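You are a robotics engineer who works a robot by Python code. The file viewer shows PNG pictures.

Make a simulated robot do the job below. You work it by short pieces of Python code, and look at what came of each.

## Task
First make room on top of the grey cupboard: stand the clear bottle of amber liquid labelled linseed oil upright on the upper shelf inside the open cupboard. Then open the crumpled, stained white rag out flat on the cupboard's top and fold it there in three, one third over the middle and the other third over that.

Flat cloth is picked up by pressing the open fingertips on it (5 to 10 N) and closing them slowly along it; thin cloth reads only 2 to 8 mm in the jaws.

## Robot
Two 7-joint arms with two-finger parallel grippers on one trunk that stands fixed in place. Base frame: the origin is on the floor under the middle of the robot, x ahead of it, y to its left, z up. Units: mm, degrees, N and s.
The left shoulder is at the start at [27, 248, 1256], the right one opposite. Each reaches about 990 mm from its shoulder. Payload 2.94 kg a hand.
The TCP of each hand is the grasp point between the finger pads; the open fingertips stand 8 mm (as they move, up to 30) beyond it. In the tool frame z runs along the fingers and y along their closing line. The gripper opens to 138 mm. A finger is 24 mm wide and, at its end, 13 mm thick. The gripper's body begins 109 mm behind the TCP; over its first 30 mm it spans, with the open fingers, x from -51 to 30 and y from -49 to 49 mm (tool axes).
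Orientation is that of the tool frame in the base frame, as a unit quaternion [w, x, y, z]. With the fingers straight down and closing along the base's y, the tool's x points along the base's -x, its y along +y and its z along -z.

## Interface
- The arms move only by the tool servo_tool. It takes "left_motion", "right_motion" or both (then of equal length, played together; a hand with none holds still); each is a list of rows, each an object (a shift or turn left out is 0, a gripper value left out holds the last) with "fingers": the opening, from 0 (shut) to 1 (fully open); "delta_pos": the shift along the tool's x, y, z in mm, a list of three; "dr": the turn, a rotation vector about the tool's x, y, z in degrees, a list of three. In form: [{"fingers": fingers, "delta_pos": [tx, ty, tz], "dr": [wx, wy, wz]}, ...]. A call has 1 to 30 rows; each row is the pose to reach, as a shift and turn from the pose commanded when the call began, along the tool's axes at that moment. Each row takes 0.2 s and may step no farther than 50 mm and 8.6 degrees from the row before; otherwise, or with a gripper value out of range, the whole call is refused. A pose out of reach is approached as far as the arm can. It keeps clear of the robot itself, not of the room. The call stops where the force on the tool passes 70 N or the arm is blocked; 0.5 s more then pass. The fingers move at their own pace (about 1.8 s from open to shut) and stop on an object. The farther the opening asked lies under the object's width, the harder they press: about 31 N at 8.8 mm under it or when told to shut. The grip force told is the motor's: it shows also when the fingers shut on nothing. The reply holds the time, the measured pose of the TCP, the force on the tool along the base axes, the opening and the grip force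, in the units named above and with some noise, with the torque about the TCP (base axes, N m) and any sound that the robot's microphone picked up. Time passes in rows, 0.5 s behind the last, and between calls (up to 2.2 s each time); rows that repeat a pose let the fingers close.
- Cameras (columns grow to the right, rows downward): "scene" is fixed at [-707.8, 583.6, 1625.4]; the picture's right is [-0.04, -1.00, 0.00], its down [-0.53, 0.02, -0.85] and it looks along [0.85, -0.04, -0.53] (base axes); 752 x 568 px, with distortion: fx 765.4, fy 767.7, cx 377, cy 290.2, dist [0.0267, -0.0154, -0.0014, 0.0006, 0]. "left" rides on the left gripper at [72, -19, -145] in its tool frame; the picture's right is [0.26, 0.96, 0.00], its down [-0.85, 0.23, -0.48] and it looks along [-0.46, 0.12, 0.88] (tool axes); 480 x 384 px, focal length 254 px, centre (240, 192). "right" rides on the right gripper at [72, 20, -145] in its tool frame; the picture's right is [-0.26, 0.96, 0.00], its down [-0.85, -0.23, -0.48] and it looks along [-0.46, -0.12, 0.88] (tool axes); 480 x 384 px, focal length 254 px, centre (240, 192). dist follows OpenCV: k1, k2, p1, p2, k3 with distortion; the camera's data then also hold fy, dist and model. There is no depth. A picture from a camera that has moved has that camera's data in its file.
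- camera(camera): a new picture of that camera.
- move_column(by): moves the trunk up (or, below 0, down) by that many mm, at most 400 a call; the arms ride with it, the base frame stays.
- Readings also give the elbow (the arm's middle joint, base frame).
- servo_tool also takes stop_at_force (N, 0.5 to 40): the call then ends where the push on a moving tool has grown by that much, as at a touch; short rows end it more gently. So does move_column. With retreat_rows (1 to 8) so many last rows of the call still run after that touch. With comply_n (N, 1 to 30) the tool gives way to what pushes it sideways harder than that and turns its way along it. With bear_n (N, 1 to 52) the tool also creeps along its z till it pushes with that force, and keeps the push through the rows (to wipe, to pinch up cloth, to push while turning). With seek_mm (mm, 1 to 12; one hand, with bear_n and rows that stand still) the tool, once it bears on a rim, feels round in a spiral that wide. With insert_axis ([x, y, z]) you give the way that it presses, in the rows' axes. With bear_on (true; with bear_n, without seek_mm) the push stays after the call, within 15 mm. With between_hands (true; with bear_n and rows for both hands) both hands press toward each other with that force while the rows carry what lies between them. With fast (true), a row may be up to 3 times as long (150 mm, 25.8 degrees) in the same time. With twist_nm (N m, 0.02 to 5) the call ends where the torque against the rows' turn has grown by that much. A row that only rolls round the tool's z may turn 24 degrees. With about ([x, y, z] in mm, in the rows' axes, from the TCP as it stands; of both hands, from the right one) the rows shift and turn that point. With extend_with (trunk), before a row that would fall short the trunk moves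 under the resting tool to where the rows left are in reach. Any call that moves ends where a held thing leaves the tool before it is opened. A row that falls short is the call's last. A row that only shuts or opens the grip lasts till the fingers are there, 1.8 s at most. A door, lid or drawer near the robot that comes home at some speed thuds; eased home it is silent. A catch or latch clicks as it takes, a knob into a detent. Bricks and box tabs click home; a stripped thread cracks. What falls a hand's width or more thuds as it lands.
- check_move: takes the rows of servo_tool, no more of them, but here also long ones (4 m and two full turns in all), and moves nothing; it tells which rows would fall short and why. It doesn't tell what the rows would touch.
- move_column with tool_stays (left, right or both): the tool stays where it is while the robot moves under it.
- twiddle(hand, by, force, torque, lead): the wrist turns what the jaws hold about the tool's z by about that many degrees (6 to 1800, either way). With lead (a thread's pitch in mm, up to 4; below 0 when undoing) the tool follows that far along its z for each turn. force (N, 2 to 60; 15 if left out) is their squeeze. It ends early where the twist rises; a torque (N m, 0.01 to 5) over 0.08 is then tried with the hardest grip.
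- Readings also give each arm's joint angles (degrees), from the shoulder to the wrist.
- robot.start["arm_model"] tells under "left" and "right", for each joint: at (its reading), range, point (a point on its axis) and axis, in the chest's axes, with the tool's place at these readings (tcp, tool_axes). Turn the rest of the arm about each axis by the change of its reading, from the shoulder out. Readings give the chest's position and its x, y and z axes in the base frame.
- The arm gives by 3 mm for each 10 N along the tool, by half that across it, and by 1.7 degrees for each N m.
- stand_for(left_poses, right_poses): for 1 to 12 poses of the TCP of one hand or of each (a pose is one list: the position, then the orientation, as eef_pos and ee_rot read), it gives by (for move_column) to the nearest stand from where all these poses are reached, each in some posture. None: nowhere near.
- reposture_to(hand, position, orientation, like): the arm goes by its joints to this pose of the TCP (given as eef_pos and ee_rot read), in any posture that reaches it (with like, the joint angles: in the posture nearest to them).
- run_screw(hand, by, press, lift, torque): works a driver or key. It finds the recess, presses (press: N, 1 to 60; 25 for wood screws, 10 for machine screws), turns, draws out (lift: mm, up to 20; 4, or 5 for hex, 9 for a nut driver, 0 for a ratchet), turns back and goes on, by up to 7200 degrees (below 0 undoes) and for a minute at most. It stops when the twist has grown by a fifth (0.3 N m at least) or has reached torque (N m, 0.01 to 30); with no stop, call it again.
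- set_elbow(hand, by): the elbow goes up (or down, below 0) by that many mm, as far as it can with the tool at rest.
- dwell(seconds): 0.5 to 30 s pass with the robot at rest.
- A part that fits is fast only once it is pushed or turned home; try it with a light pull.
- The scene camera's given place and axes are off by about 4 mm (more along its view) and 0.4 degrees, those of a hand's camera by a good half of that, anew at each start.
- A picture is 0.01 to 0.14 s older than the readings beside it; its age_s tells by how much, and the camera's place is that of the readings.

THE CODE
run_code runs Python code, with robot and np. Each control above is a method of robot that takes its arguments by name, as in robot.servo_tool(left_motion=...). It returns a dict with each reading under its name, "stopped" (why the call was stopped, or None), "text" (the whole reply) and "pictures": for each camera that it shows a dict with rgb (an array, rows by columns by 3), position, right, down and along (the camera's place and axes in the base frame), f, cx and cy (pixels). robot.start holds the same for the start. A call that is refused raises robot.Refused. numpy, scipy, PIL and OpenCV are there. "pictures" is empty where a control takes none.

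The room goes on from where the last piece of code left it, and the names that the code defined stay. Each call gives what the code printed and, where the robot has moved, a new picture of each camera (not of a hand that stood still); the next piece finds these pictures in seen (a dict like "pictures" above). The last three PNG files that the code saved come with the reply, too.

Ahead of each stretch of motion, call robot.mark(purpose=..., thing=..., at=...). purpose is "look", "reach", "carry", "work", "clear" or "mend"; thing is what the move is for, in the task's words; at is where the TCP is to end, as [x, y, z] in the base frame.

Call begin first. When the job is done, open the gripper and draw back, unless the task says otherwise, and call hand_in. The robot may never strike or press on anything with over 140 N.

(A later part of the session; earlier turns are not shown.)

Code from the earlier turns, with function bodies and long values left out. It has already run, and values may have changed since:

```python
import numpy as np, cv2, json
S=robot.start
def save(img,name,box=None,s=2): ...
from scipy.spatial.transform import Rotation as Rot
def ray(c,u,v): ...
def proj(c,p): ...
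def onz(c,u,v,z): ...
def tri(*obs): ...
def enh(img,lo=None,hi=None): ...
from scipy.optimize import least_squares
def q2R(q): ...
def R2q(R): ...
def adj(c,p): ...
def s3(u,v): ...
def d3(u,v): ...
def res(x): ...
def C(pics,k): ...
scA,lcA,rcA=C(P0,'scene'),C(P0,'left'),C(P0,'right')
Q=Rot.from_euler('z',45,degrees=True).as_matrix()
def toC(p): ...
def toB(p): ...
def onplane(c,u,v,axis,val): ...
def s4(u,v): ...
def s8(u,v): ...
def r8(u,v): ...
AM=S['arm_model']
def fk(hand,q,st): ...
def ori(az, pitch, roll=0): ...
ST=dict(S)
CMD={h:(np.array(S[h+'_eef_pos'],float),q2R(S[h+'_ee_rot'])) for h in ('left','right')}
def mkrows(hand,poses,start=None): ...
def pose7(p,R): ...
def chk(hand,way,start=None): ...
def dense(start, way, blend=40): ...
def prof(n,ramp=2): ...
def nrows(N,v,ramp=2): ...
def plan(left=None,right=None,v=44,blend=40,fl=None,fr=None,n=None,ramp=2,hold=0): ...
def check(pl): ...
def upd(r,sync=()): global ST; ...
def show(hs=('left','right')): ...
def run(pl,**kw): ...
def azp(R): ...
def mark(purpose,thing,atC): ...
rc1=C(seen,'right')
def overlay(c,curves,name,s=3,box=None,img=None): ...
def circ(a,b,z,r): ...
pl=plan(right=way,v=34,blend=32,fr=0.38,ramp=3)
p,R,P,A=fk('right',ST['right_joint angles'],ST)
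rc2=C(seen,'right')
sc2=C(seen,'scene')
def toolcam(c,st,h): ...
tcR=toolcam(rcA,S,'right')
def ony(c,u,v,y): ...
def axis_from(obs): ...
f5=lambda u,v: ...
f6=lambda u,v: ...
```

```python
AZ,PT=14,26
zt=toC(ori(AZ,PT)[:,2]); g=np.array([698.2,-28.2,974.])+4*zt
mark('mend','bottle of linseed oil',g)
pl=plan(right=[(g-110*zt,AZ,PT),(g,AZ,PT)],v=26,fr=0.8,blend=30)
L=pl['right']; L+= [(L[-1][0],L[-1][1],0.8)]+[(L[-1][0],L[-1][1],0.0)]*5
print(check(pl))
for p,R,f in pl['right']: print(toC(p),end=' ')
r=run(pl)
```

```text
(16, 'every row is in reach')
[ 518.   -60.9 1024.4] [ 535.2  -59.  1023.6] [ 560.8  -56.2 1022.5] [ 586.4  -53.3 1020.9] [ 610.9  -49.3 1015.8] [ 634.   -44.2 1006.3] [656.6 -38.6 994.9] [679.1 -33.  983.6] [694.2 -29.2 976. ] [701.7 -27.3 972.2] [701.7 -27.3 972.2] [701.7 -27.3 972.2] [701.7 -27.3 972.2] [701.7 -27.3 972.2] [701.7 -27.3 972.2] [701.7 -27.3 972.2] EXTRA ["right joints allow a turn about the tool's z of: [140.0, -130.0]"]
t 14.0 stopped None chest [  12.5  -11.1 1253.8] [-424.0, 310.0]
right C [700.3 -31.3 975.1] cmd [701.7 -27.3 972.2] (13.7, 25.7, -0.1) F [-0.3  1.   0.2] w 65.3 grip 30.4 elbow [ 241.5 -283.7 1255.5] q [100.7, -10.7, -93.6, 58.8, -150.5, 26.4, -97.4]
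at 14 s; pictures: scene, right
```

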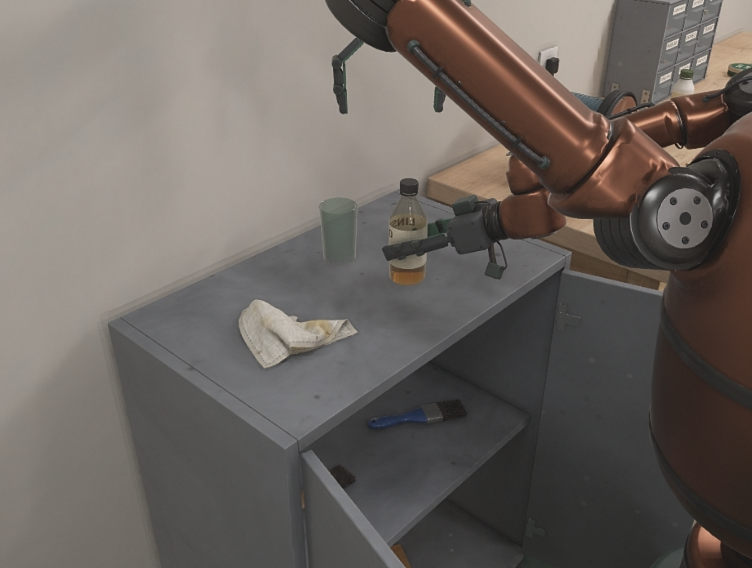

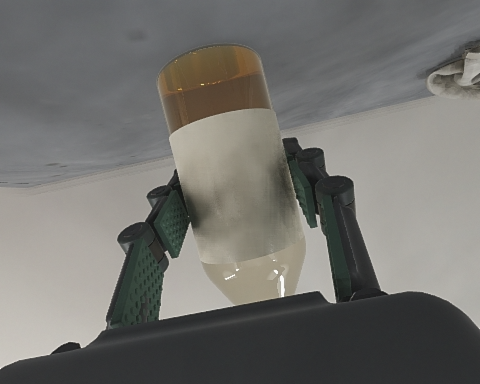

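```python
G3=dict(seen); upd({},['right']); GZ=CMD['right'][0][2]-900
p=toC(CMD['right'][0]); Rg=CMD['right'][1]
mark('carry','bottle of linseed oil',(630,-30,552))
pl=plan(right=[(p+[0,0,15],Rg)],v=6,hold=3)
r=run(pl); print(r['text'])
```

```text
EXTRA ["right joints allow a turn about the tool's z of: [140.0, -140.0]"]
t 15.7 stopped None chest [  12.7  -11.1 1253.8] [-424.0, 310.0]
right C [700.6 -29.6 988.2] cmd [700.3 -31.3 990.1] (13.8, 25.8, -0.1) F [-1.1  0.1 -3.1] w 65.3 grip 30.1 elbow [ 240.7 -282.4 1267.6] q [102.5, -9.9, -93.4, 59.8, -148.5, 26.6, -98.0]
t: 15.7
left_eef_pos: [487.4, 507.7, 1233.7]
left_ee_rot: [0.0, 0.001, 1.0, -0.001]
left_ft_force: [-1.2, -0.2, -1.0]
left_mean force: [0.19, -0.27, 0.42]
left_wrist_torque: [0.04, -0.01, 0.04]
left_width: 138.3
left_finger_force: 0.1
left_joint angles: [-25.9, 129.5, 37.1, 94.5, 126.3, -89.3, 19.0]
left_elbow: [129.9, 534.4, 1475.6]
right_eef_pos: [516.3, 474.5, 988.2]
right_ee_rot: [0.463, -0.416, 0.738, 0.26]
right_ft_force: [-0.8, -0.7, -3.1]
right_mean force: [0.12, -0.1, -2.9]
right_wrist_torque: [0.0, 0.02, 0.0]
right_width: 65.3
right_finger_force: 30.1
right_joint angles: [102.5, -9.9, -93.4, 59.8, -148.5, 26.6, -98.0]
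right_elbow: [369.9, -29.5, 1267.6]
right joints allow a turn about the tool's z of: [140.0, -140.0]
trunk travel left (down, up): [-424.0, 310.0]
chest position: [16.8, 1.1, 1253.8]
chest axes: [[0.999, 0.0, -0.0456], [0.0, 1.0, -0.001], [0.0456, 0.001, 0.999]]
at 16 s; pictures: scene, right
```

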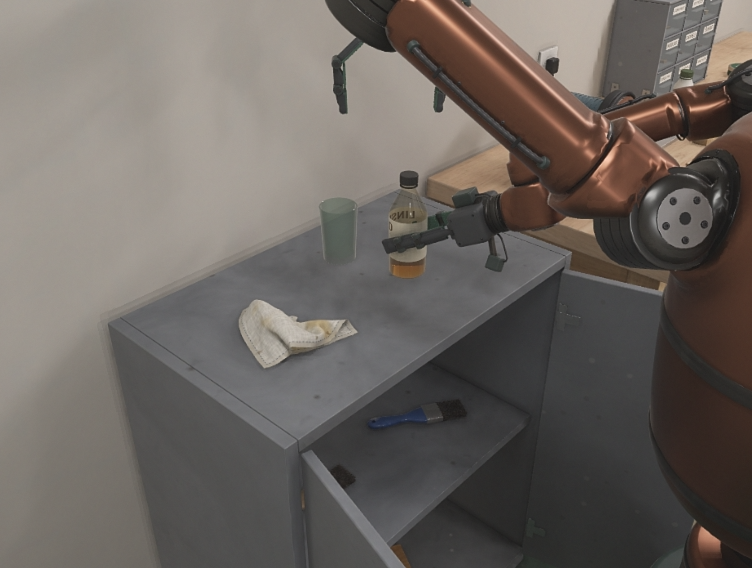

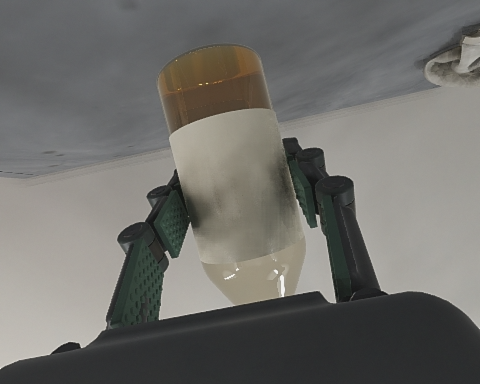

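```python
Rg2=Q@Rot.from_euler('z',6,degrees=True).as_matrix()@Q.T@Rg
way=[((680,-35,1008),Rg),((452,-75,1008),Rg2),((452,-75,790),Rg2)]
pl=plan(right=way,v=28,blend=32,ramp=3)
c=check(pl); print(c)
if 'every row' in c[1]:
    r=run(pl)
    p,R,P,A=fk('right',ST['right_joint angles'],ST); print(toC(P))
```

```text
(21, 'every row is in reach')
EXTRA ["right joints allow a turn about the tool's z of: [90.0, 0.0]"]
t 20.3 stopped None chest [  11.7  -12.2 1254.4] [-424.0, 310.0]
right C [452.1 -74.5 790.1] cmd [452. -75. 790.] (19.7, 25.6, -0.1) F [ 0.7 -0.3 -2.2] w 65.3 grip 29.7 elbow [ -62.  -349.8  915. ] q [25.7, 12.2, -62.7, 95.9, -164.5, 30.1, -168.8]
[[ -98.6 -150.2 1253.6]
 [-143.6 -208.7 1255.3]
 [-126.9 -254.3 1153.9]
 [ -58.9 -348.5  916.8]
 [  48.6 -313.   896.3]
 [ 233.8 -154.4  901.4]
 [ 280.6 -137.7  877.7]]
at 20 s; pictures: scene, right
```

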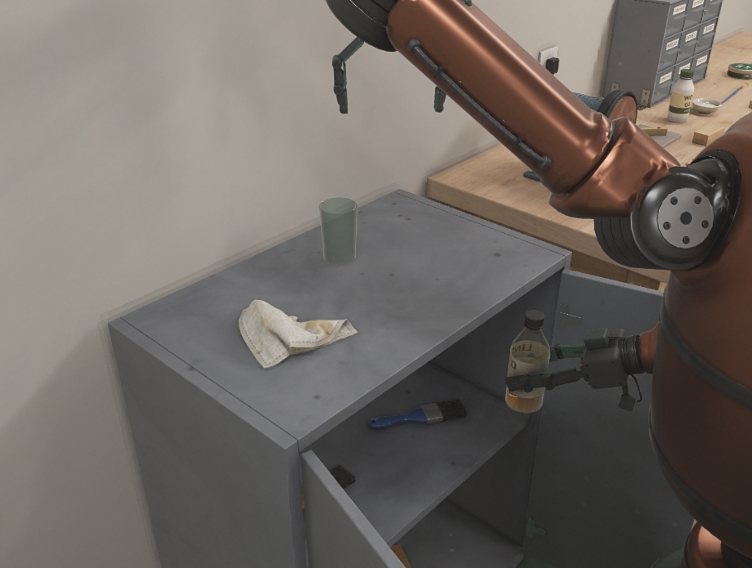

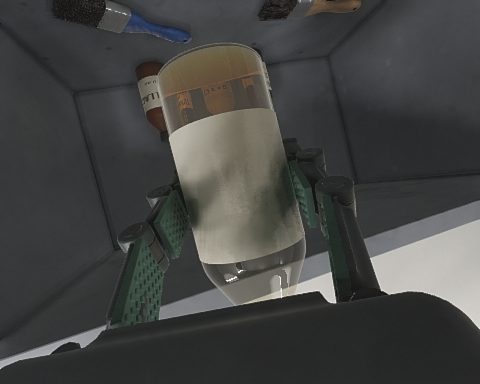

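```python
rc4=C(seen,'right'); save(enh(rc4['rgb'],10,140),'r.png',None,3)
for n,uv in dict(backR=(76,91),backL=(329,56),brown=(150,64),h=(191,38),br2=(260,18),br2h=(361,4)).items(): print(n,onplane(rc4,*uv,2,477))
print('bench corner',onplane(rcA,*d3(500,432),2,880),onplane(rcA,*d3(1175,775),2,880))
def Rz(R,deg): return Rot.from_euler('z',deg,degrees=True).as_matrix()@R
for tgt in ((630,-40),(625,-80),(640,-10)):
  for daz in (0,-10,-20):
    print(tgt,daz,chk('right',[]) if 0 else robot.check_move(right_motion=mkrows('right',[(toB((*tgt,551)),Rz(Rg2,daz),None)]))['text'][-170:])
def ik(hand,p,R,q0,st,elbow=None,w=0.02):
    lo,hi=np.array(AM[hand]['range']).T
    def f(q):
        pp,RR,P,A=fk(hand,q,st)
        r=list(pp-p)+list(np.degrees(Rot.from_matrix(R.T@RR).as_rotvec())*4)
        r+=list((P[3]-elbow)*w) if elbow is not None else list((q-q0)*0.02)
        return r
    o=least_squares(f,np.clip(q0,lo+.01,hi-.01),bounds=(lo,hi))
    return o.x,np.linalg.norm(o.fun[:6]),toC(fk(hand,o.x,st)[2])
```

```text
backR [ 974.4 -293.3  477. ]
backL [981.2 413.2 477. ]
brown [ 894.5 -108.7  477. ]
h [814.5 -17.2 477. ]
br2 [773.9 121.2 477. ]
br2h [761.  350.4 477. ]
bench corner [ 358.7 -449.   880. ] [ 904.2 -446.9  880. ]
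(630, -40) 0 t by 110.0 mm and 0.0 degrees; the last pose is in reach with the trunk moved by -200.0 mm; with extend_with the robot looks for a place from which the rows are in reach)
(630, -40) -10 t by 182.0 mm and 8.0 degrees; the last pose is in reach with the trunk moved by -200.0 mm; with extend_with the robot looks for a place from which the rows are in reach)
(630, -40) -20  by 268.0 mm and 19.0 degrees; the last pose is in reach with the trunk moved by -200.0 mm; with extend_with the robot looks for a place from which the rows are in reach)
(625, -80) 0 rt by 95.0 mm and 0.0 degrees; the last pose is in reach with the trunk moved by -200.0 mm; with extend_with the robot looks for a place from which the rows are in reach)
(625, -80) -10 t by 109.0 mm and 3.0 degrees; the last pose is in reach with the trunk moved by -200.0 mm; with extend_with the robot looks for a place from which the rows are in reach)
(625, -80) -20  by 245.0 mm and 17.0 degrees; the last pose is in reach with the trunk moved by -200.0 mm; with extend_with the robot looks for a place from which the rows are in reach)
(640, -10) 0 t by 128.0 mm and 0.0 degrees; the last pose is in reach with the trunk moved by -200.0 mm; with extend_with the robot looks for a place from which the rows are in reach)
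(640, -10) -10 t by 233.0 mm and 9.0 degrees; the last pose is in reach with the trunk moved by -200.0 mm; with extend_with the robot looks for a place from which the rows are in reach)
(640, -10) -20  by 278.0 mm and 19.0 degrees; the last pose is in reach with the trunk moved by -250.0 mm; with extend_with the robot looks for a place from which the rows are in reach)
at 20 s; pictures: scene, r.png
```

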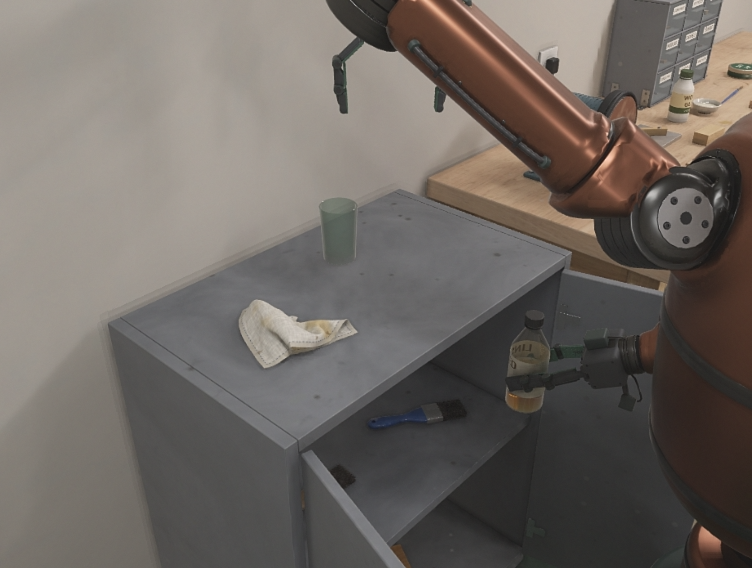

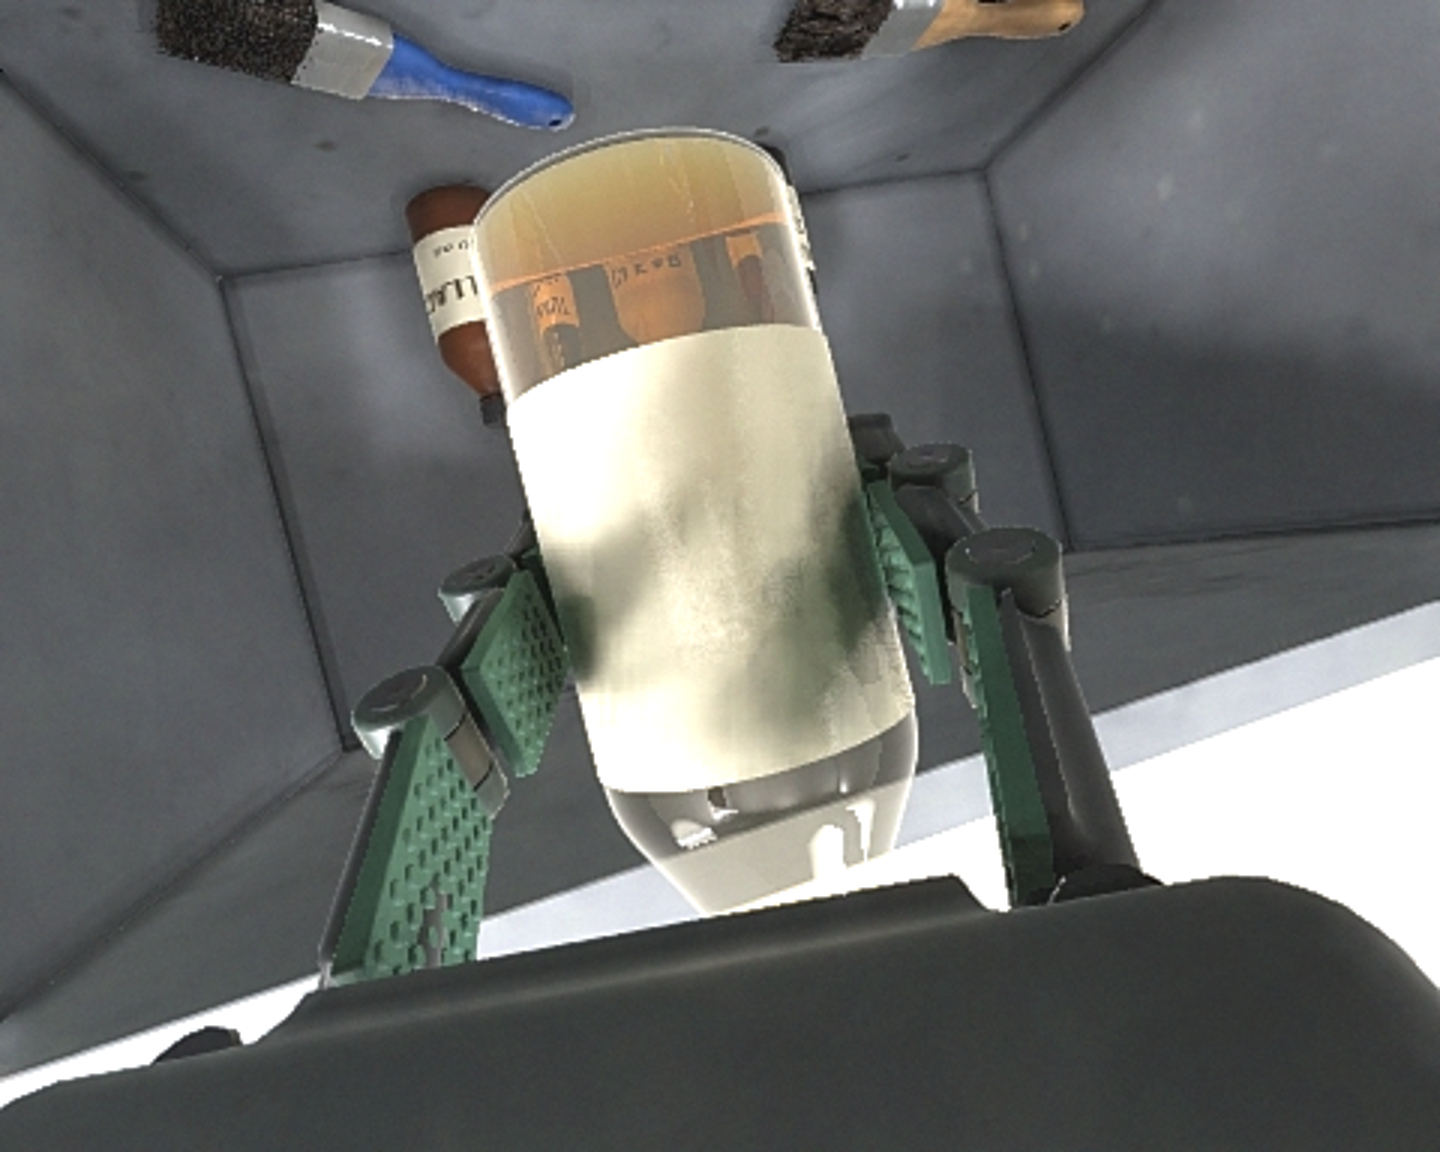

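```python
mark('carry','bottle of linseed oil',(630,-30,553))
r=robot.move_column(by=-200); upd(r,['left','right']); show(); print(r['text'][-400:])
p,R,P,A=fk('right',ST['right_joint angles'],ST); print(toC(P))
```

```text
t 21.9 stopped None chest [  23.5  -21.1 1178.2] [-348.0, 386.0]
left C [ 702.4   14.3 1158.9] cmd [ 702.4   14.3 1158.9] (-45.1, 89.9, 0.0) F [-0.1 -0.3 -0.3] w 138.3 grip 0.0 elbow [ 482.5  293.2 1389.1] q [-20.3, 125.1, 37.2, 98.0, 123.9, -92.1, 21.6]
right C [453.  -75.9 713.5] cmd [453.  -75.9 713.5] (20.0, 25.9, 0.3) F [ 0.8 -0.1 -2.7] w 65.3 grip 30.4 elbow [ -59.8 -344.7  830.6] q [25.0, 12.0, -60.9, 97.3, -163.2, 31.2, -172.9]
ue: [0.0, -0.02, 0.03]
right_width: 65.3
right_finger_force: 30.4
right_joint angles: [25.0, 12.0, -60.9, 97.3, -163.2, 31.2, -172.9]
right_elbow: [201.5, -286.0, 830.6]
right hand out of reach, approached as far as the arm can: row 1
trunk travel left (down, up): [-348.0, 386.0]
chest position: [31.6, 1.7, 1178.2]
chest axes: [[0.9963, 0.0, -0.0864], [0.0, 1.0, -0.0003], [0.0864, 0.0003, 0.9963]]
[[ -86.7 -159.  1176.6]
 [-132.  -217.5 1177.8]
 [-119.  -259.  1074.2]
 [ -59.3 -344.6  831.6]
 [  48.8 -310.4  812.6]
 [ 237.2 -156.   826.9]
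 [ 283.6 -138.8  803. ]]
at 22 s; pictures: scene, right, left
```

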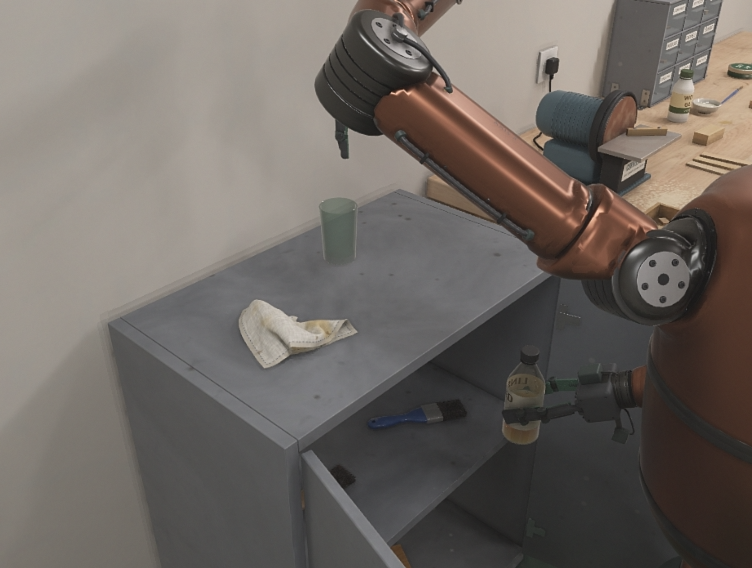

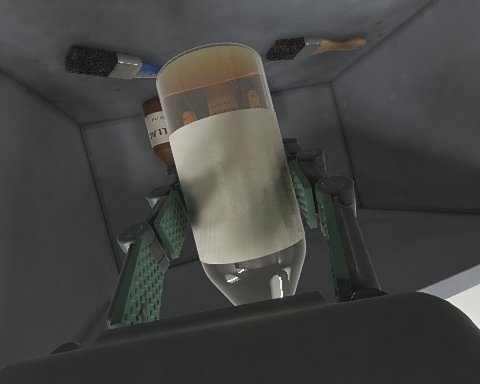

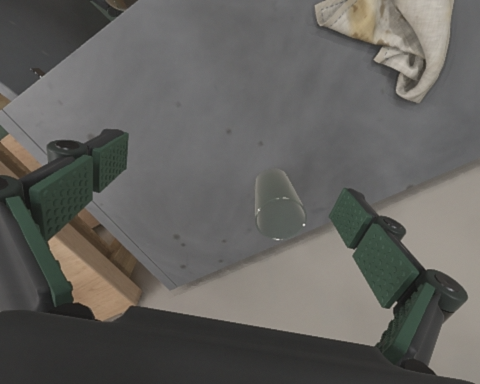

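```python
ST5=dict(ST); L5=C(seen,'left'); L5raw=seen['left']
def chest(dz):
    x=16.3+0.2*(-dz); a=np.radians(2.6+0.031*(-dz))
    return {'chest position':[x,1,1254+dz],'chest axes':[[np.cos(a),0,-np.sin(a)],[0,1,0],[np.sin(a),0,np.cos(a)]]}
def ikfree(hand,p,R,q0,st,sw):
    # no limits; sw: swivel angle (0 = elbow up, + = to the right of the shoulder-wrist line)
    def swv(P):
        u=P[5]-P[1];u/=np.linalg.norm(u); e=P[3]-P[1]; e-=u*(e@u)
        up=np.array([0,0,1.])-u*u[2]; up/=np.linalg.norm(up); rt=np.cross(u,up)
        return np.degrees(np.arctan2(e@rt,e@up))
    def f(q):
        pp,RR,P,A=fk(hand,q,st)
        return list(pp-p)+list(np.degrees(Rot.from_matrix(R.T@RR).as_rotvec())*4)+[((swv(P)-sw+180)%360-180)*3]
    o=least_squares(f,q0,max_nfev=60)
    return o.x,np.linalg.norm(o.fun),toC(fk(hand,o.x,st)[2])
def torso_d(P,st):
    Cx=np.array(st['chest axes']).T; c=np.array(st['chest position']); best=1e9
    pts=np.concatenate([np.linspace(P[2],P[3],8)[3:],np.linspace(P[3],P[4],4),np.linspace(P[4],P[5],8)])
    q=(toB(pts)-c)@Cx
    return np.min(np.hypot(q[:,0],q[:,1]))
def door_d(P):
    pts=np.concatenate([np.linspace(P[2],P[3],10),np.linspace(P[3],P[4],6),np.linspace(P[4],P[5],10)])
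    A_=np.array([515,-281.]);B_=np.array([189,-370.]); t=np.clip((pts[:,:2]-A_)@(B_-A_)/((B_-A_)@(B_-A_)),0,1)
    dh=np.linalg.norm(pts[:,:2]-A_-np.outer(t,B_-A_),axis=1); return np.min(np.hypot(dh,np.maximum(0,pts[:,2]-880)))
q0=np.array(ST['right_joint angles'])
print('now',torso_d(toC(P),ST),door_d(toC(P)))
for dz,tg,daz in ((-76,(540,-55,690),0),(-76,(600,-45,690),0),(-200,(540,-55,570),0),(-200,(625,-40,555),0),(-200,(625,-40,555),10),(-250,(625,-40,555),0)):
    print(dz,tg,daz); q=q0.copy()
    for sw in (130,110,90,70,50,30):
        q,e,Pp=ikfree('right',toB(tg),Rz(Rg2,daz),q,chest(dz),sw); print('  ',sw,q,round(e,1),Pp[3],round(torso_d(Pp,chest(dz))),round(door_d(Pp)))
```

```text
now 269.7072537663812 135.39678330707713
-76 (540, -55, 690) 0
   130 [  41.7    3.1  -70.2   78.9 -172.7   25.5 -149.4] 0.0 [  54.5 -349.2  877.7] 292 72
   110 [  54.3    4.   -83.3   81.5 -184.6   29.7 -119.4] 0.0 [ 102.6 -379.5  928.4] 308 44
   90 [  66.8    1.9  -96.4   82.9 -191.9   35.4  -93.9] 0.0 [ 152.3 -383.5  985.8] 310 70
   70 [  78.6   -3.  -108.8   83.2 -194.9   41.4  -72.3] 0.0 [ 197.  -361.1 1042.5] 297 106
   50 [  89.4  -10.2 -120.3   82.7 -194.6   46.9  -53.4] 0.0 [ 230.9 -315.8 1091.4] 272 139
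   30 [  99.1  -19.2 -130.8   81.7 -191.9   51.6  -36.2] 0.0 [ 249.9 -254.  1126.7] 238 169
-76 (600, -45, 690) 0
   130 [  45.4   -5.6  -66.4   62.4 -164.    19.  -159.7] 0.0 [  99.8 -310.5  894.9] 267 83
   110 [  56.4   -4.1  -79.2   65.5 -178.    22.  -127.1] 0.0 [ 136.1 -336.3  937.8] 282 65
   90 [  67.4   -5.2  -92.5   67.5 -187.7   26.6  -98.6] 0.0 [ 173.8 -340.9  987. ] 286 84
   70 [  78.1   -8.9 -105.5   68.3 -192.6   31.7  -74.8] 0.0 [ 207.7 -323.6 1036. ] 277 115
   50 [  87.8  -14.7 -117.9   68.2 -193.6   36.5  -54.6] 0.0 [ 233.2 -287.2 1078.3] 257 144
   30 [  96.5  -22.3 -129.8   67.4 -191.9   40.7  -36.6] 0.0 [ 247.1 -236.9 1108.8] 229 169
-200 (540, -55, 570) 0
   130 [  45.3    4.5  -72.    84.  -178.    29.7 -143. ] 0.0 [  69.  -369.1  750.5] 301 57
   110 [  58.4    5.   -85.    85.9 -187.2   34.4 -115.8] 0.0 [ 121.6 -397.9  803.2] 315 20
   90 [  71.2    2.5  -97.8   86.8 -192.3   40.1  -92.4] 0.0 [ 174.3 -399.1  862.9] 313 2
   70 [  83.4   -2.9 -109.7   86.8 -193.8   45.8  -72. ] 0.0 [ 220.4 -373.2  921.6] 297 20
   50 [  94.5  -10.5 -120.6   86.1 -192.5   51.   -53.6] 0.0 [ 253.8 -324.   972.1] 269 74
   30 [ 104.7  -19.8 -130.4   84.9 -189.2   55.1  -36.6] 0.0 [ 270.9 -258.4 1008.7] 230 132
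-200 (625, -40, 555) 0
   130 [  49.7   -8.5  -66.3   58.  -168.2   17.8 -156. ] 0.0 [ 129.5 -306.7  772.3] 262 78
   110 [  60.1   -7.2  -79.4   61.  -181.3   21.5 -124. ] 0.0 [ 163.9 -329.2  811.6] 275 48
   90 [  70.7   -8.4  -92.9   62.7 -189.3   26.2  -97. ] 0.0 [ 198.8 -331.9  856.9] 277 34
   70 [  80.8  -12.  -106.    63.2 -192.7   30.9  -74.4] 0.0 [ 229.3 -314.6  901.8] 267 48
   50 [  90.   -17.6 -118.6   62.8 -192.6   35.2  -54.9] 0.0 [ 251.3 -280.2  940.5] 247 90
   30 [  98.1  -24.8 -130.8   61.9 -190.2   38.8  -37.5] 0.0 [ 262.1 -233.5  968.4] 219 136
-200 (625, -40, 555) 10
   130 [  52.3   -7.8  -79.4   46.2  -73.9    2.6 -242.8] 0.0 [ 134.8 -311.9  778.1] 265 67
   110 [  61.4   -6.5  -86.7   46.9 -102.2   -0.  -200.8] 2.7 [ 164.8 -333.9  814.4] 278 37
   90 [  71.3   -7.8 -104.2   45.8  -87.5   -9.3 -194.1] 0.0 [ 196.  -336.7  854.9] 279 26
   70 [  80.8  -11.2 -121.9   46.1  -71.9  -18.5 -187.6] 0.0 [ 224.1 -323.3  895.5] 271 31
   50 [  89.3  -16.6 -138.4   46.7  -59.5  -26.5 -178.3] 0.0 [ 245.8 -294.4  931. ] 253 51
   30 [  96.6  -23.6 -154.3   47.7  -47.9  -33.6 -168. ] 0.0 [ 258.7 -253.8  957.3] 229 82
-250 (625, -40, 555) 0
   130 [  53.1   -5.2  -66.2   69.6 -169.1   27.3 -151.9] 0.0 [ 136.8 -335.2  727.3] 277 53
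   110 [  64.9   -3.6  -78.5   71.3 -176.2   29.2 -125.8] 0.0 [ 176.  -360.8  776.4] 291 16
   90 [  76.8   -4.6  -90.9   72.4 -181.8   32.2 -101.2] 0.0 [ 214.6 -363.5  832.2] 291 0
   70 [  88.3   -8.1 -103.1   72.8 -185.    35.6  -78.8] 0.0 [ 247.4 -343.   887.7] 278 13
   50 [  99.1  -13.8 -114.6   72.7 -185.9   39.   -58.4] 0.0 [ 270.4 -302.4  935.7] 253 67
   30 [ 109.   -21.4 -125.5   72.  -184.9   41.9  -39.6] 0.0 [ 280.8 -247.1  970.6] 219 123
at 22 s; pictures: none, as the robot has not moved
```

```python
import time
t0=time.time(); out=[]
for dz in (-150,-190,-230):
  for tg in ((620,-90),(620,-40),(630,20)):
    for daz in (-12,-4,4):
      q=q0.copy()
      for sw in (130,145,160,175):
        q,e,Pp=ikfree('right',toB((*tg,556)),Rz(Rg2,daz),q,chest(dz),sw)
        if e<0.5: out.append((dz,tg,daz,sw,q.copy(),Pp[3],round(torso_d(Pp,chest(dz))),round(door_d(Pp))))
        else: break
print(time.time()-t0)
for o_ in out:
    q=o_[4]
    if q[4]>-170 and q[6]>-178: print(*o_)
```

```text
6.43318772315979
-150 (620, -90) -4 130 [  45.7   -8.5  -63.3   48.4 -166.9    9.1 -160.5] [ 112.2 -297.3  814.6] 257 80
-150 (620, -40) -4 145 [  39.3  -15.3  -55.6   44.4 -166.1    8.7 -174.9] [ 105.6 -245.5  802.7] 226 134
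-190 (620, -90) -4 145 [  40.6   -7.1  -55.1   58.6 -159.8   16.8 -177.9] [  88.8 -297.8  752.2] 257 86
-190 (630, 20) 4 130 [  50.   -16.3  -67.1   46.2 -160.3   11.7 -166.3] [ 148.1 -259.2  793.1] 234 118
-230 (620, -90) -4 145 [  42.3   -4.6  -55.4   69.  -164.9   25.2 -170.6] [  89.5 -317.2  711.2] 268 73
-230 (620, -40) 4 130 [  51.7   -5.1  -66.1   63.7 -156.2   19.9 -167. ] [ 130.  -332.5  744.4] 276 54
-230 (630, 20) 4 130 [  52.9  -12.8  -67.9   58.4 -166.4   21.  -156.8] [ 153.2 -287.6  754.4] 250 90
at 22 s; pictures: none, as the robot has not moved
```

```python
pc=toC(CMD['right'][0]); Rc=CMD['right'][1]
for tg,daz in (((490,-30,705),2),((530,0,700),2),((580,15,690),2),((628,15,680),2)):
    print(tg,daz); q=q0.copy()
    for sw in (160,150,140,130,120):
        q,e,Pp=ikfree('right',toB(tg),Rz(Rc,daz),q,ST,sw); print('  ',sw,q,round(e,1),Pp[3],round(torso_d(Pp,ST)),round(door_d(Pp)))
for end in ((628,15,680),(628,15,700),(628,0,690),(628,-15,690)):
  for daz in (0,3,6):
    pl=plan(right=[((530,end[1]-20,705),Rz(Rc,daz)),(end,Rz(Rc,daz))],v=24,blend=40)
    print(end,daz,check(pl))
```

```text
(490, -30, 705) 2
   160 [  20.6    1.4  -56.6   86.7 -158.2   29.6 -189. ] 0.0 [ -37.1 -275.8  818.8] 249 165
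   150 [  27.     4.   -62.2   87.9 -163.9   29.4 -174.4] 0.0 [ -16.9 -311.   832.4] 267 138
   140 [  33.7    6.   -68.1   89.3 -170.1   30.  -159.3] 0.0 [   6.8 -341.7  850.9] 280 109
   130 [  40.5    7.3  -74.2   90.6 -176.1   31.4 -144.4] 0.0 [  33.3 -366.9  873.9] 288 84
   120 [  47.4    7.7  -80.5   91.8 -181.6   33.5 -130.1] 0.0 [  61.8 -385.5  900.5] 294 62
(530, 0, 700) 2
   160 [  24.    -5.6  -56.9   77.  -160.4   27.  -187.6] 0.0 [   6.3 -251.9  830. ] 240 165
   150 [  30.1   -3.2  -62.3   78.2 -165.6   27.1 -173.2] 0.0 [  25.2 -282.8  842.5] 256 137
   140 [  36.4   -1.4  -68.1   79.4 -171.1   27.9 -158.5] 0.0 [  46.9 -309.5  859.6] 270 114
   130 [  42.8   -0.3  -74.    80.6 -176.4   29.3 -144. ] 0.0 [  70.7 -331.3  880.9] 281 92
   120 [  49.3    0.1  -80.    81.6 -181.1   31.1 -130.2] 0.0 [  95.8 -347.2  905.6] 290 72
(580, 15, 690) 2
   160 [  28.4  -13.5  -53.8   61.5 -155.1   21.1 -195.1] 0.0 [  54.1 -225.   851.2] 217 172
   150 [  33.8  -11.3  -59.4   62.7 -160.4   20.9 -180.4] 0.0 [  69.2 -250.4  861.5] 232 149
   140 [  39.3   -9.6  -65.1   64.  -166.3   21.5 -165.2] 0.0 [  86.3 -272.6  875.8] 245 126
   130 [  45.    -8.4  -71.    65.3 -172.2   22.5 -150. ] 0.0 [ 105.1 -290.8  893.6] 256 106
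   120 [  50.7   -7.8  -77.1   66.5 -177.6   24.1 -135.1] 0.0 [ 125.  -304.3  914.4] 264 92
(628, 15, 680) 2
   160 [  34.6  -21.5  -49.1   40.7 -133.1   11.8 -219.5] 0.0 [ 102.3 -199.5  883.8] 199 180
   150 [  38.8  -19.5  -54.8   41.6 -138.2   11.  -205.4] 0.0 [ 112.3 -217.8  891.1] 210 161
   140 [  43.1  -17.9  -60.2   43.  -146.1   10.9 -188.7] 0.0 [ 123.6 -234.3  901. ] 221 143
   130 [  47.5  -16.6  -65.7   45.  -155.9   11.7 -170.2] 0.0 [ 136.  -248.4  913.6] 230 130
   120 [  52.1  -15.8  -71.6   47.1 -165.7   13.2 -151.2] 0.0 [ 149.3 -259.6  928.5] 237 120
(628, 15, 680) 0 (11, 'right hand would fall short: row 3, 4, 5, 6, 7, 9, 10, 11 (row 3: joint 5, 7 at its end (1 is at the shoulder); short by 13.0 mm and 1.0 degrees; the last pose is in reach with the trunk moved by -50.0 mm; with extend_with the robot looks for a place from which the rows are in reach)')
(628, 15, 680) 3 (11, 'every row is in reach')
(628, 15, 680) 6 (11, 'every row is in reach')
(628, 15, 700) 0 (11, 'right hand would fall short: row 3, 4, 5, 6, 7, 8, 10, 11 (row 3: joint 5, 7 at its end (1 is at the shoulder); short by 13.0 mm and 1.0 degrees; the last pose is in reach with the trunk moved by -50.0 mm; with extend_with the robot looks for a place from which the rows are in reach)')
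(628, 15, 700) 3 (11, 'every row is in reach')
(628, 15, 700) 6 (11, 'every row is in reach')
(628, 0, 690) 0 (11, 'right hand would fall short: row 4, 5, 6 (row 4: joint 5, 7 at its end (1 is at the shoulder); short by 12.0 mm and 1.0 degrees; the last pose is in reach with the trunk moved by -50.0 mm; with extend_with the robot looks for a place from which the rows are in reach)')
(628, 0, 690) 3 (11, 'every row is in reach')
(628, 0, 690) 6 (11, 'every row is in reach')
(628, -15, 690) 0 (10, 'every row is in reach')
(628, -15, 690) 3 (10, 'every row is in reach')
(628, -15, 690) 6 (10, 'every row is in reach')
at 22 s; pictures: scene
```

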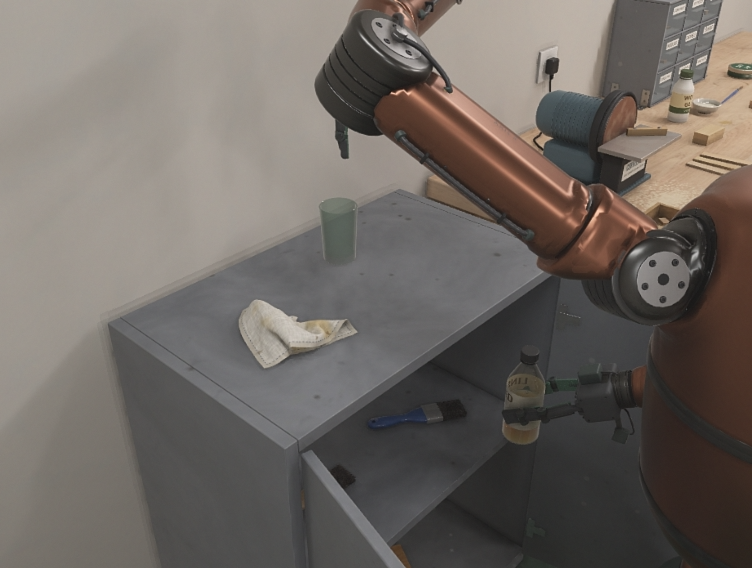

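```python
Rp=Rz(Rc,4)
pl=plan(right=[((530,-5,705),Rp),((630,14,678),Rp)],v=26,blend=40)
c=check(pl); print(c)
if 'every row' in c[1]:
    r=run(pl)
    p,R,P,A=fk('right',ST['right_joint angles'],ST); print(toC(P),door_d(toC(P)),torso_d(toC(P),ST))
    q=np.array(ST['right_joint angles'])
    for sw in (150,140,130,120):
        q,e,Pp=ikfree('right',toB((630,14,560)),Rp,q,chest(-195),sw); print('  ',sw,q,round(e,1),Pp[3],round(torso_d(Pp,chest(-195))),round(door_d(Pp)))
```

```text
(11, 'every row is in reach')
EXTRA ["right joints allow a turn about the tool's z of: [30.0, -30.0]"]
t 24.6 stopped None chest [  22.8  -20.8 1176.8] [-348.0, 386.0]
right C [630.5  14.9 677.4] cmd [630.  14. 678.] (24.2, 25.8, 0.0) F [-0.1  0.6 -2.6] w 65.3 grip 30.1 elbow [ 154.6 -262.4  935.3] q [53.8, -16.2, -73.3, 42.6, -152.8, 8.5, -162.6]
[[ -87.5 -158.7 1175.3]
 [-125.  -222.  1182.3]
 [ -45.8 -240.8 1104.9]
 [ 154.3 -258.8  933.6]
 [ 252.1 -234.   878.4]
 [ 418.8  -79.6  789.7]
 [ 464.1  -59.3  765.9]] 114.57365813600447 237.489725213164
   150 [  41.4  -17.6  -56.1   45.7 -141.1   12.7 -202.1] 0.0 [ 120.9 -238.3  763.3] 220 142
   140 [  46.   -16.   -61.6   47.  -148.4   12.5 -185.8] 0.0 [ 133.7 -255.8  774.2] 231 124
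   130 [  50.7  -14.7  -67.2   48.8 -157.5   13.2 -167.8] 0.0 [ 147.6 -270.5  787.9] 240 108
   120 [  55.6  -13.9  -73.1   50.8 -166.7   14.6 -149.4] 0.0 [ 162.5 -282.   804.1] 248 92
at 25 s; pictures: scene, right
```

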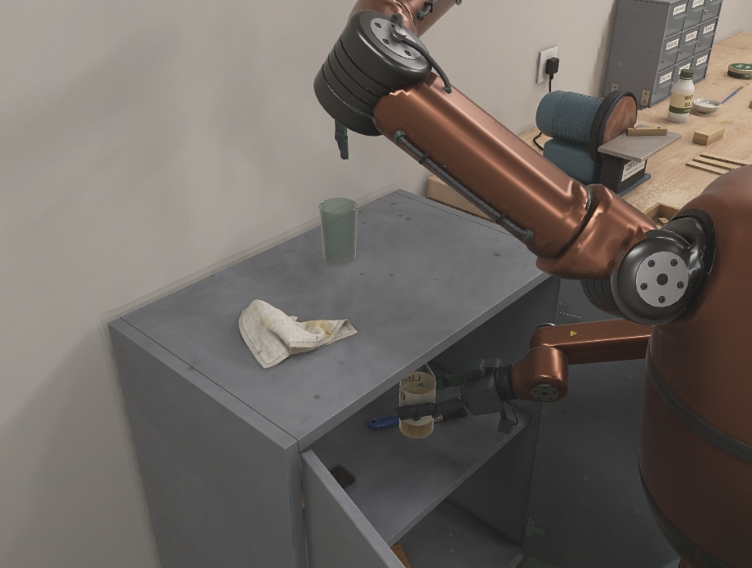

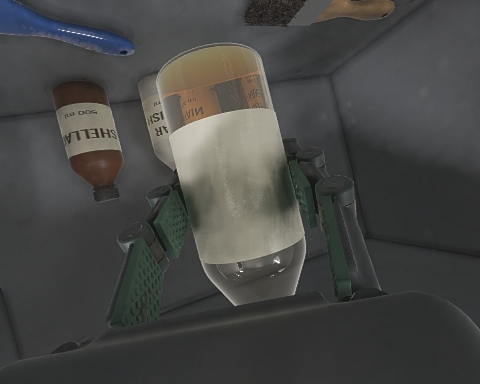

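```python
mark('carry','bottle of linseed oil',(630,14,553))
r=robot.move_column(by=-90); upd(r,['left','right']); show()
p,R,P,A=fk('right',ST['right_joint angles'],ST); print(toC(P),door_d(toC(P)),torso_d(toC(P),ST))
pl=plan(right=[((630,14,544),Rp)],v=6,ramp=1); print(check(pl))
```

```text
t 26.4 stopped None chest [  40.8  -40.  1087.8] [-258.0, 476.0]
left C [ 702.7   14.6 1069.9] cmd [ 702.7   14.6 1069.9] (-45.0, 90.0, -0.2) F [ 0.6  0.2 -0.3] w 138.3 grip 0.1 elbow [ 493.6  301.6 1280.4] q [1.7, 120.9, 22.7, 104.0, 123.2, -94.6, 24.2]
right C [629.   14.3 589.7] cmd [629.   14.3 589.7] (24.1, 25.6, 0.3) F [-0.1 -0.3 -2.4] w 65.3 grip 30.1 elbow [ 155.6 -279.   822.8] q [53.6, -14.0, -70.5, 50.7, -164.4, 14.0, -156.0]
[[ -69.6 -177.7 1084.9]
 [-106.8 -241.3 1090.6]
 [ -33.3 -260.  1007.6]
 [ 155.6 -279.4  824.2]
 [ 254.  -245.1  775.5]
 [ 417.8  -80.8  700.4]
 [ 463.2  -60.4  676.7]] 96.57212019173816 245.59511449952305
(9, "right hand would fall short: row 8, 9 (row 8: the arm would meet the robot's body; short by 5.0 mm and 0.0 degrees; another posture of the arm reaches the last pose; with extend_with the robot looks for a place from which the rows are in reach)")
at 26 s; pictures: scene, right, left
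```

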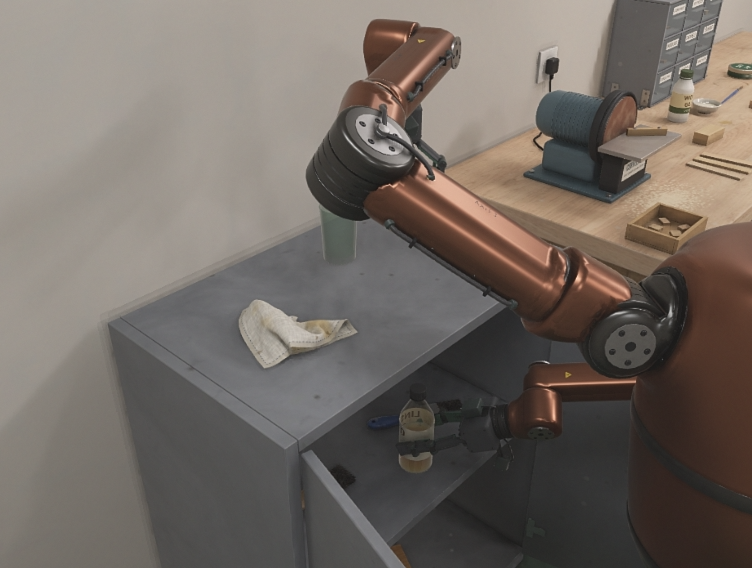

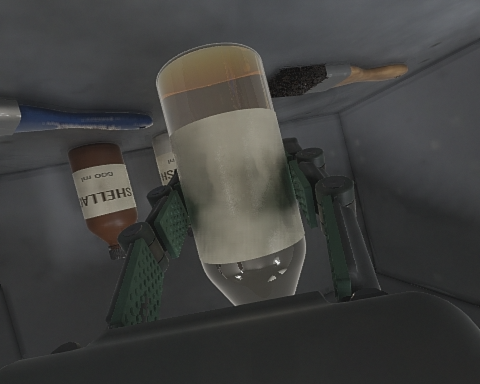

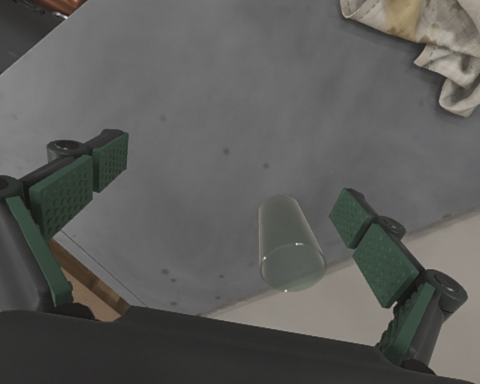

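```python
pl=plan(right=[((627,4,566),Rp),((627,4,543),Rp)],v=5,ramp=1,blend=5); c=check(pl); print(c)
if 'every row' in c[1]:
    r=run(pl,stop_at_force=4)
    p,R,P,A=fk('right',ST['right_joint angles'],ST); print(door_d(toC(P)),torso_d(toC(P),ST))
```

```text
(11, 'every row is in reach')
EXTRA ["right joints allow a turn about the tool's z of: [60.0, -20.0]", "stopped in row 10 (right hand): the force on the tool changed by as much as was asked; the commanded pose now lies on the row's line, as far along as the tool got"]
t 28.8 stopped stopped in row 10 (right hand): the force on the tool changed by as much as was asked; the commanded pose now lies on the row's line, as far along as the tool got chest [  40.9  -40.1 1087.5] [-258.0, 476.0]
right C [628.3   4.6 557.1] cmd [628.3   4.6 557.1] (24.2, 25.9, 0.1) F [ 0.   0.6 -0.9] w 65.3 grip 31.2 elbow [ 158.5 -270.8  824.4] q [54.1, -15.3, -73.1, 43.7, -164.0, 8.4, -154.6]
102.9256365230381 241.07059190514138
at 29 s; pictures: scene, right
```

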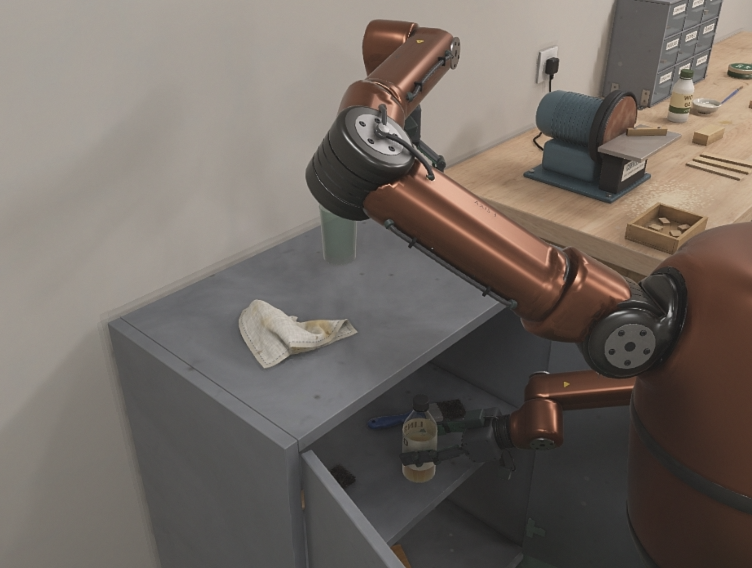

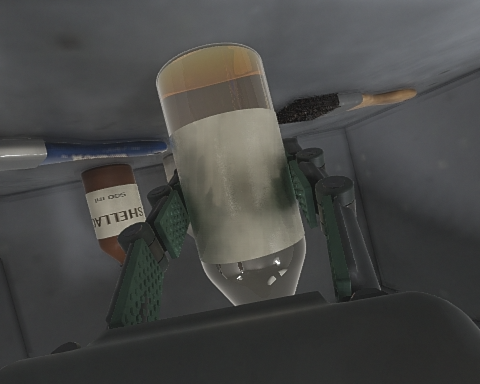

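```python
r=robot.camera(camera='left'); L6=C(r['pictures'],'left')
def rot180(img): return np.ascontiguousarray(np.asarray(img)[::-1,::-1])
save(L5['rgb'],'a.png',(300,0,480,120),8)
save(L6['rgb'],'b.png',(320,0,480,130),8)
save(rc2['rgb'],'c.png',(320,55,450,140),10)
```

```text
at 29 s; pictures: a.png, b.png, c.png
```

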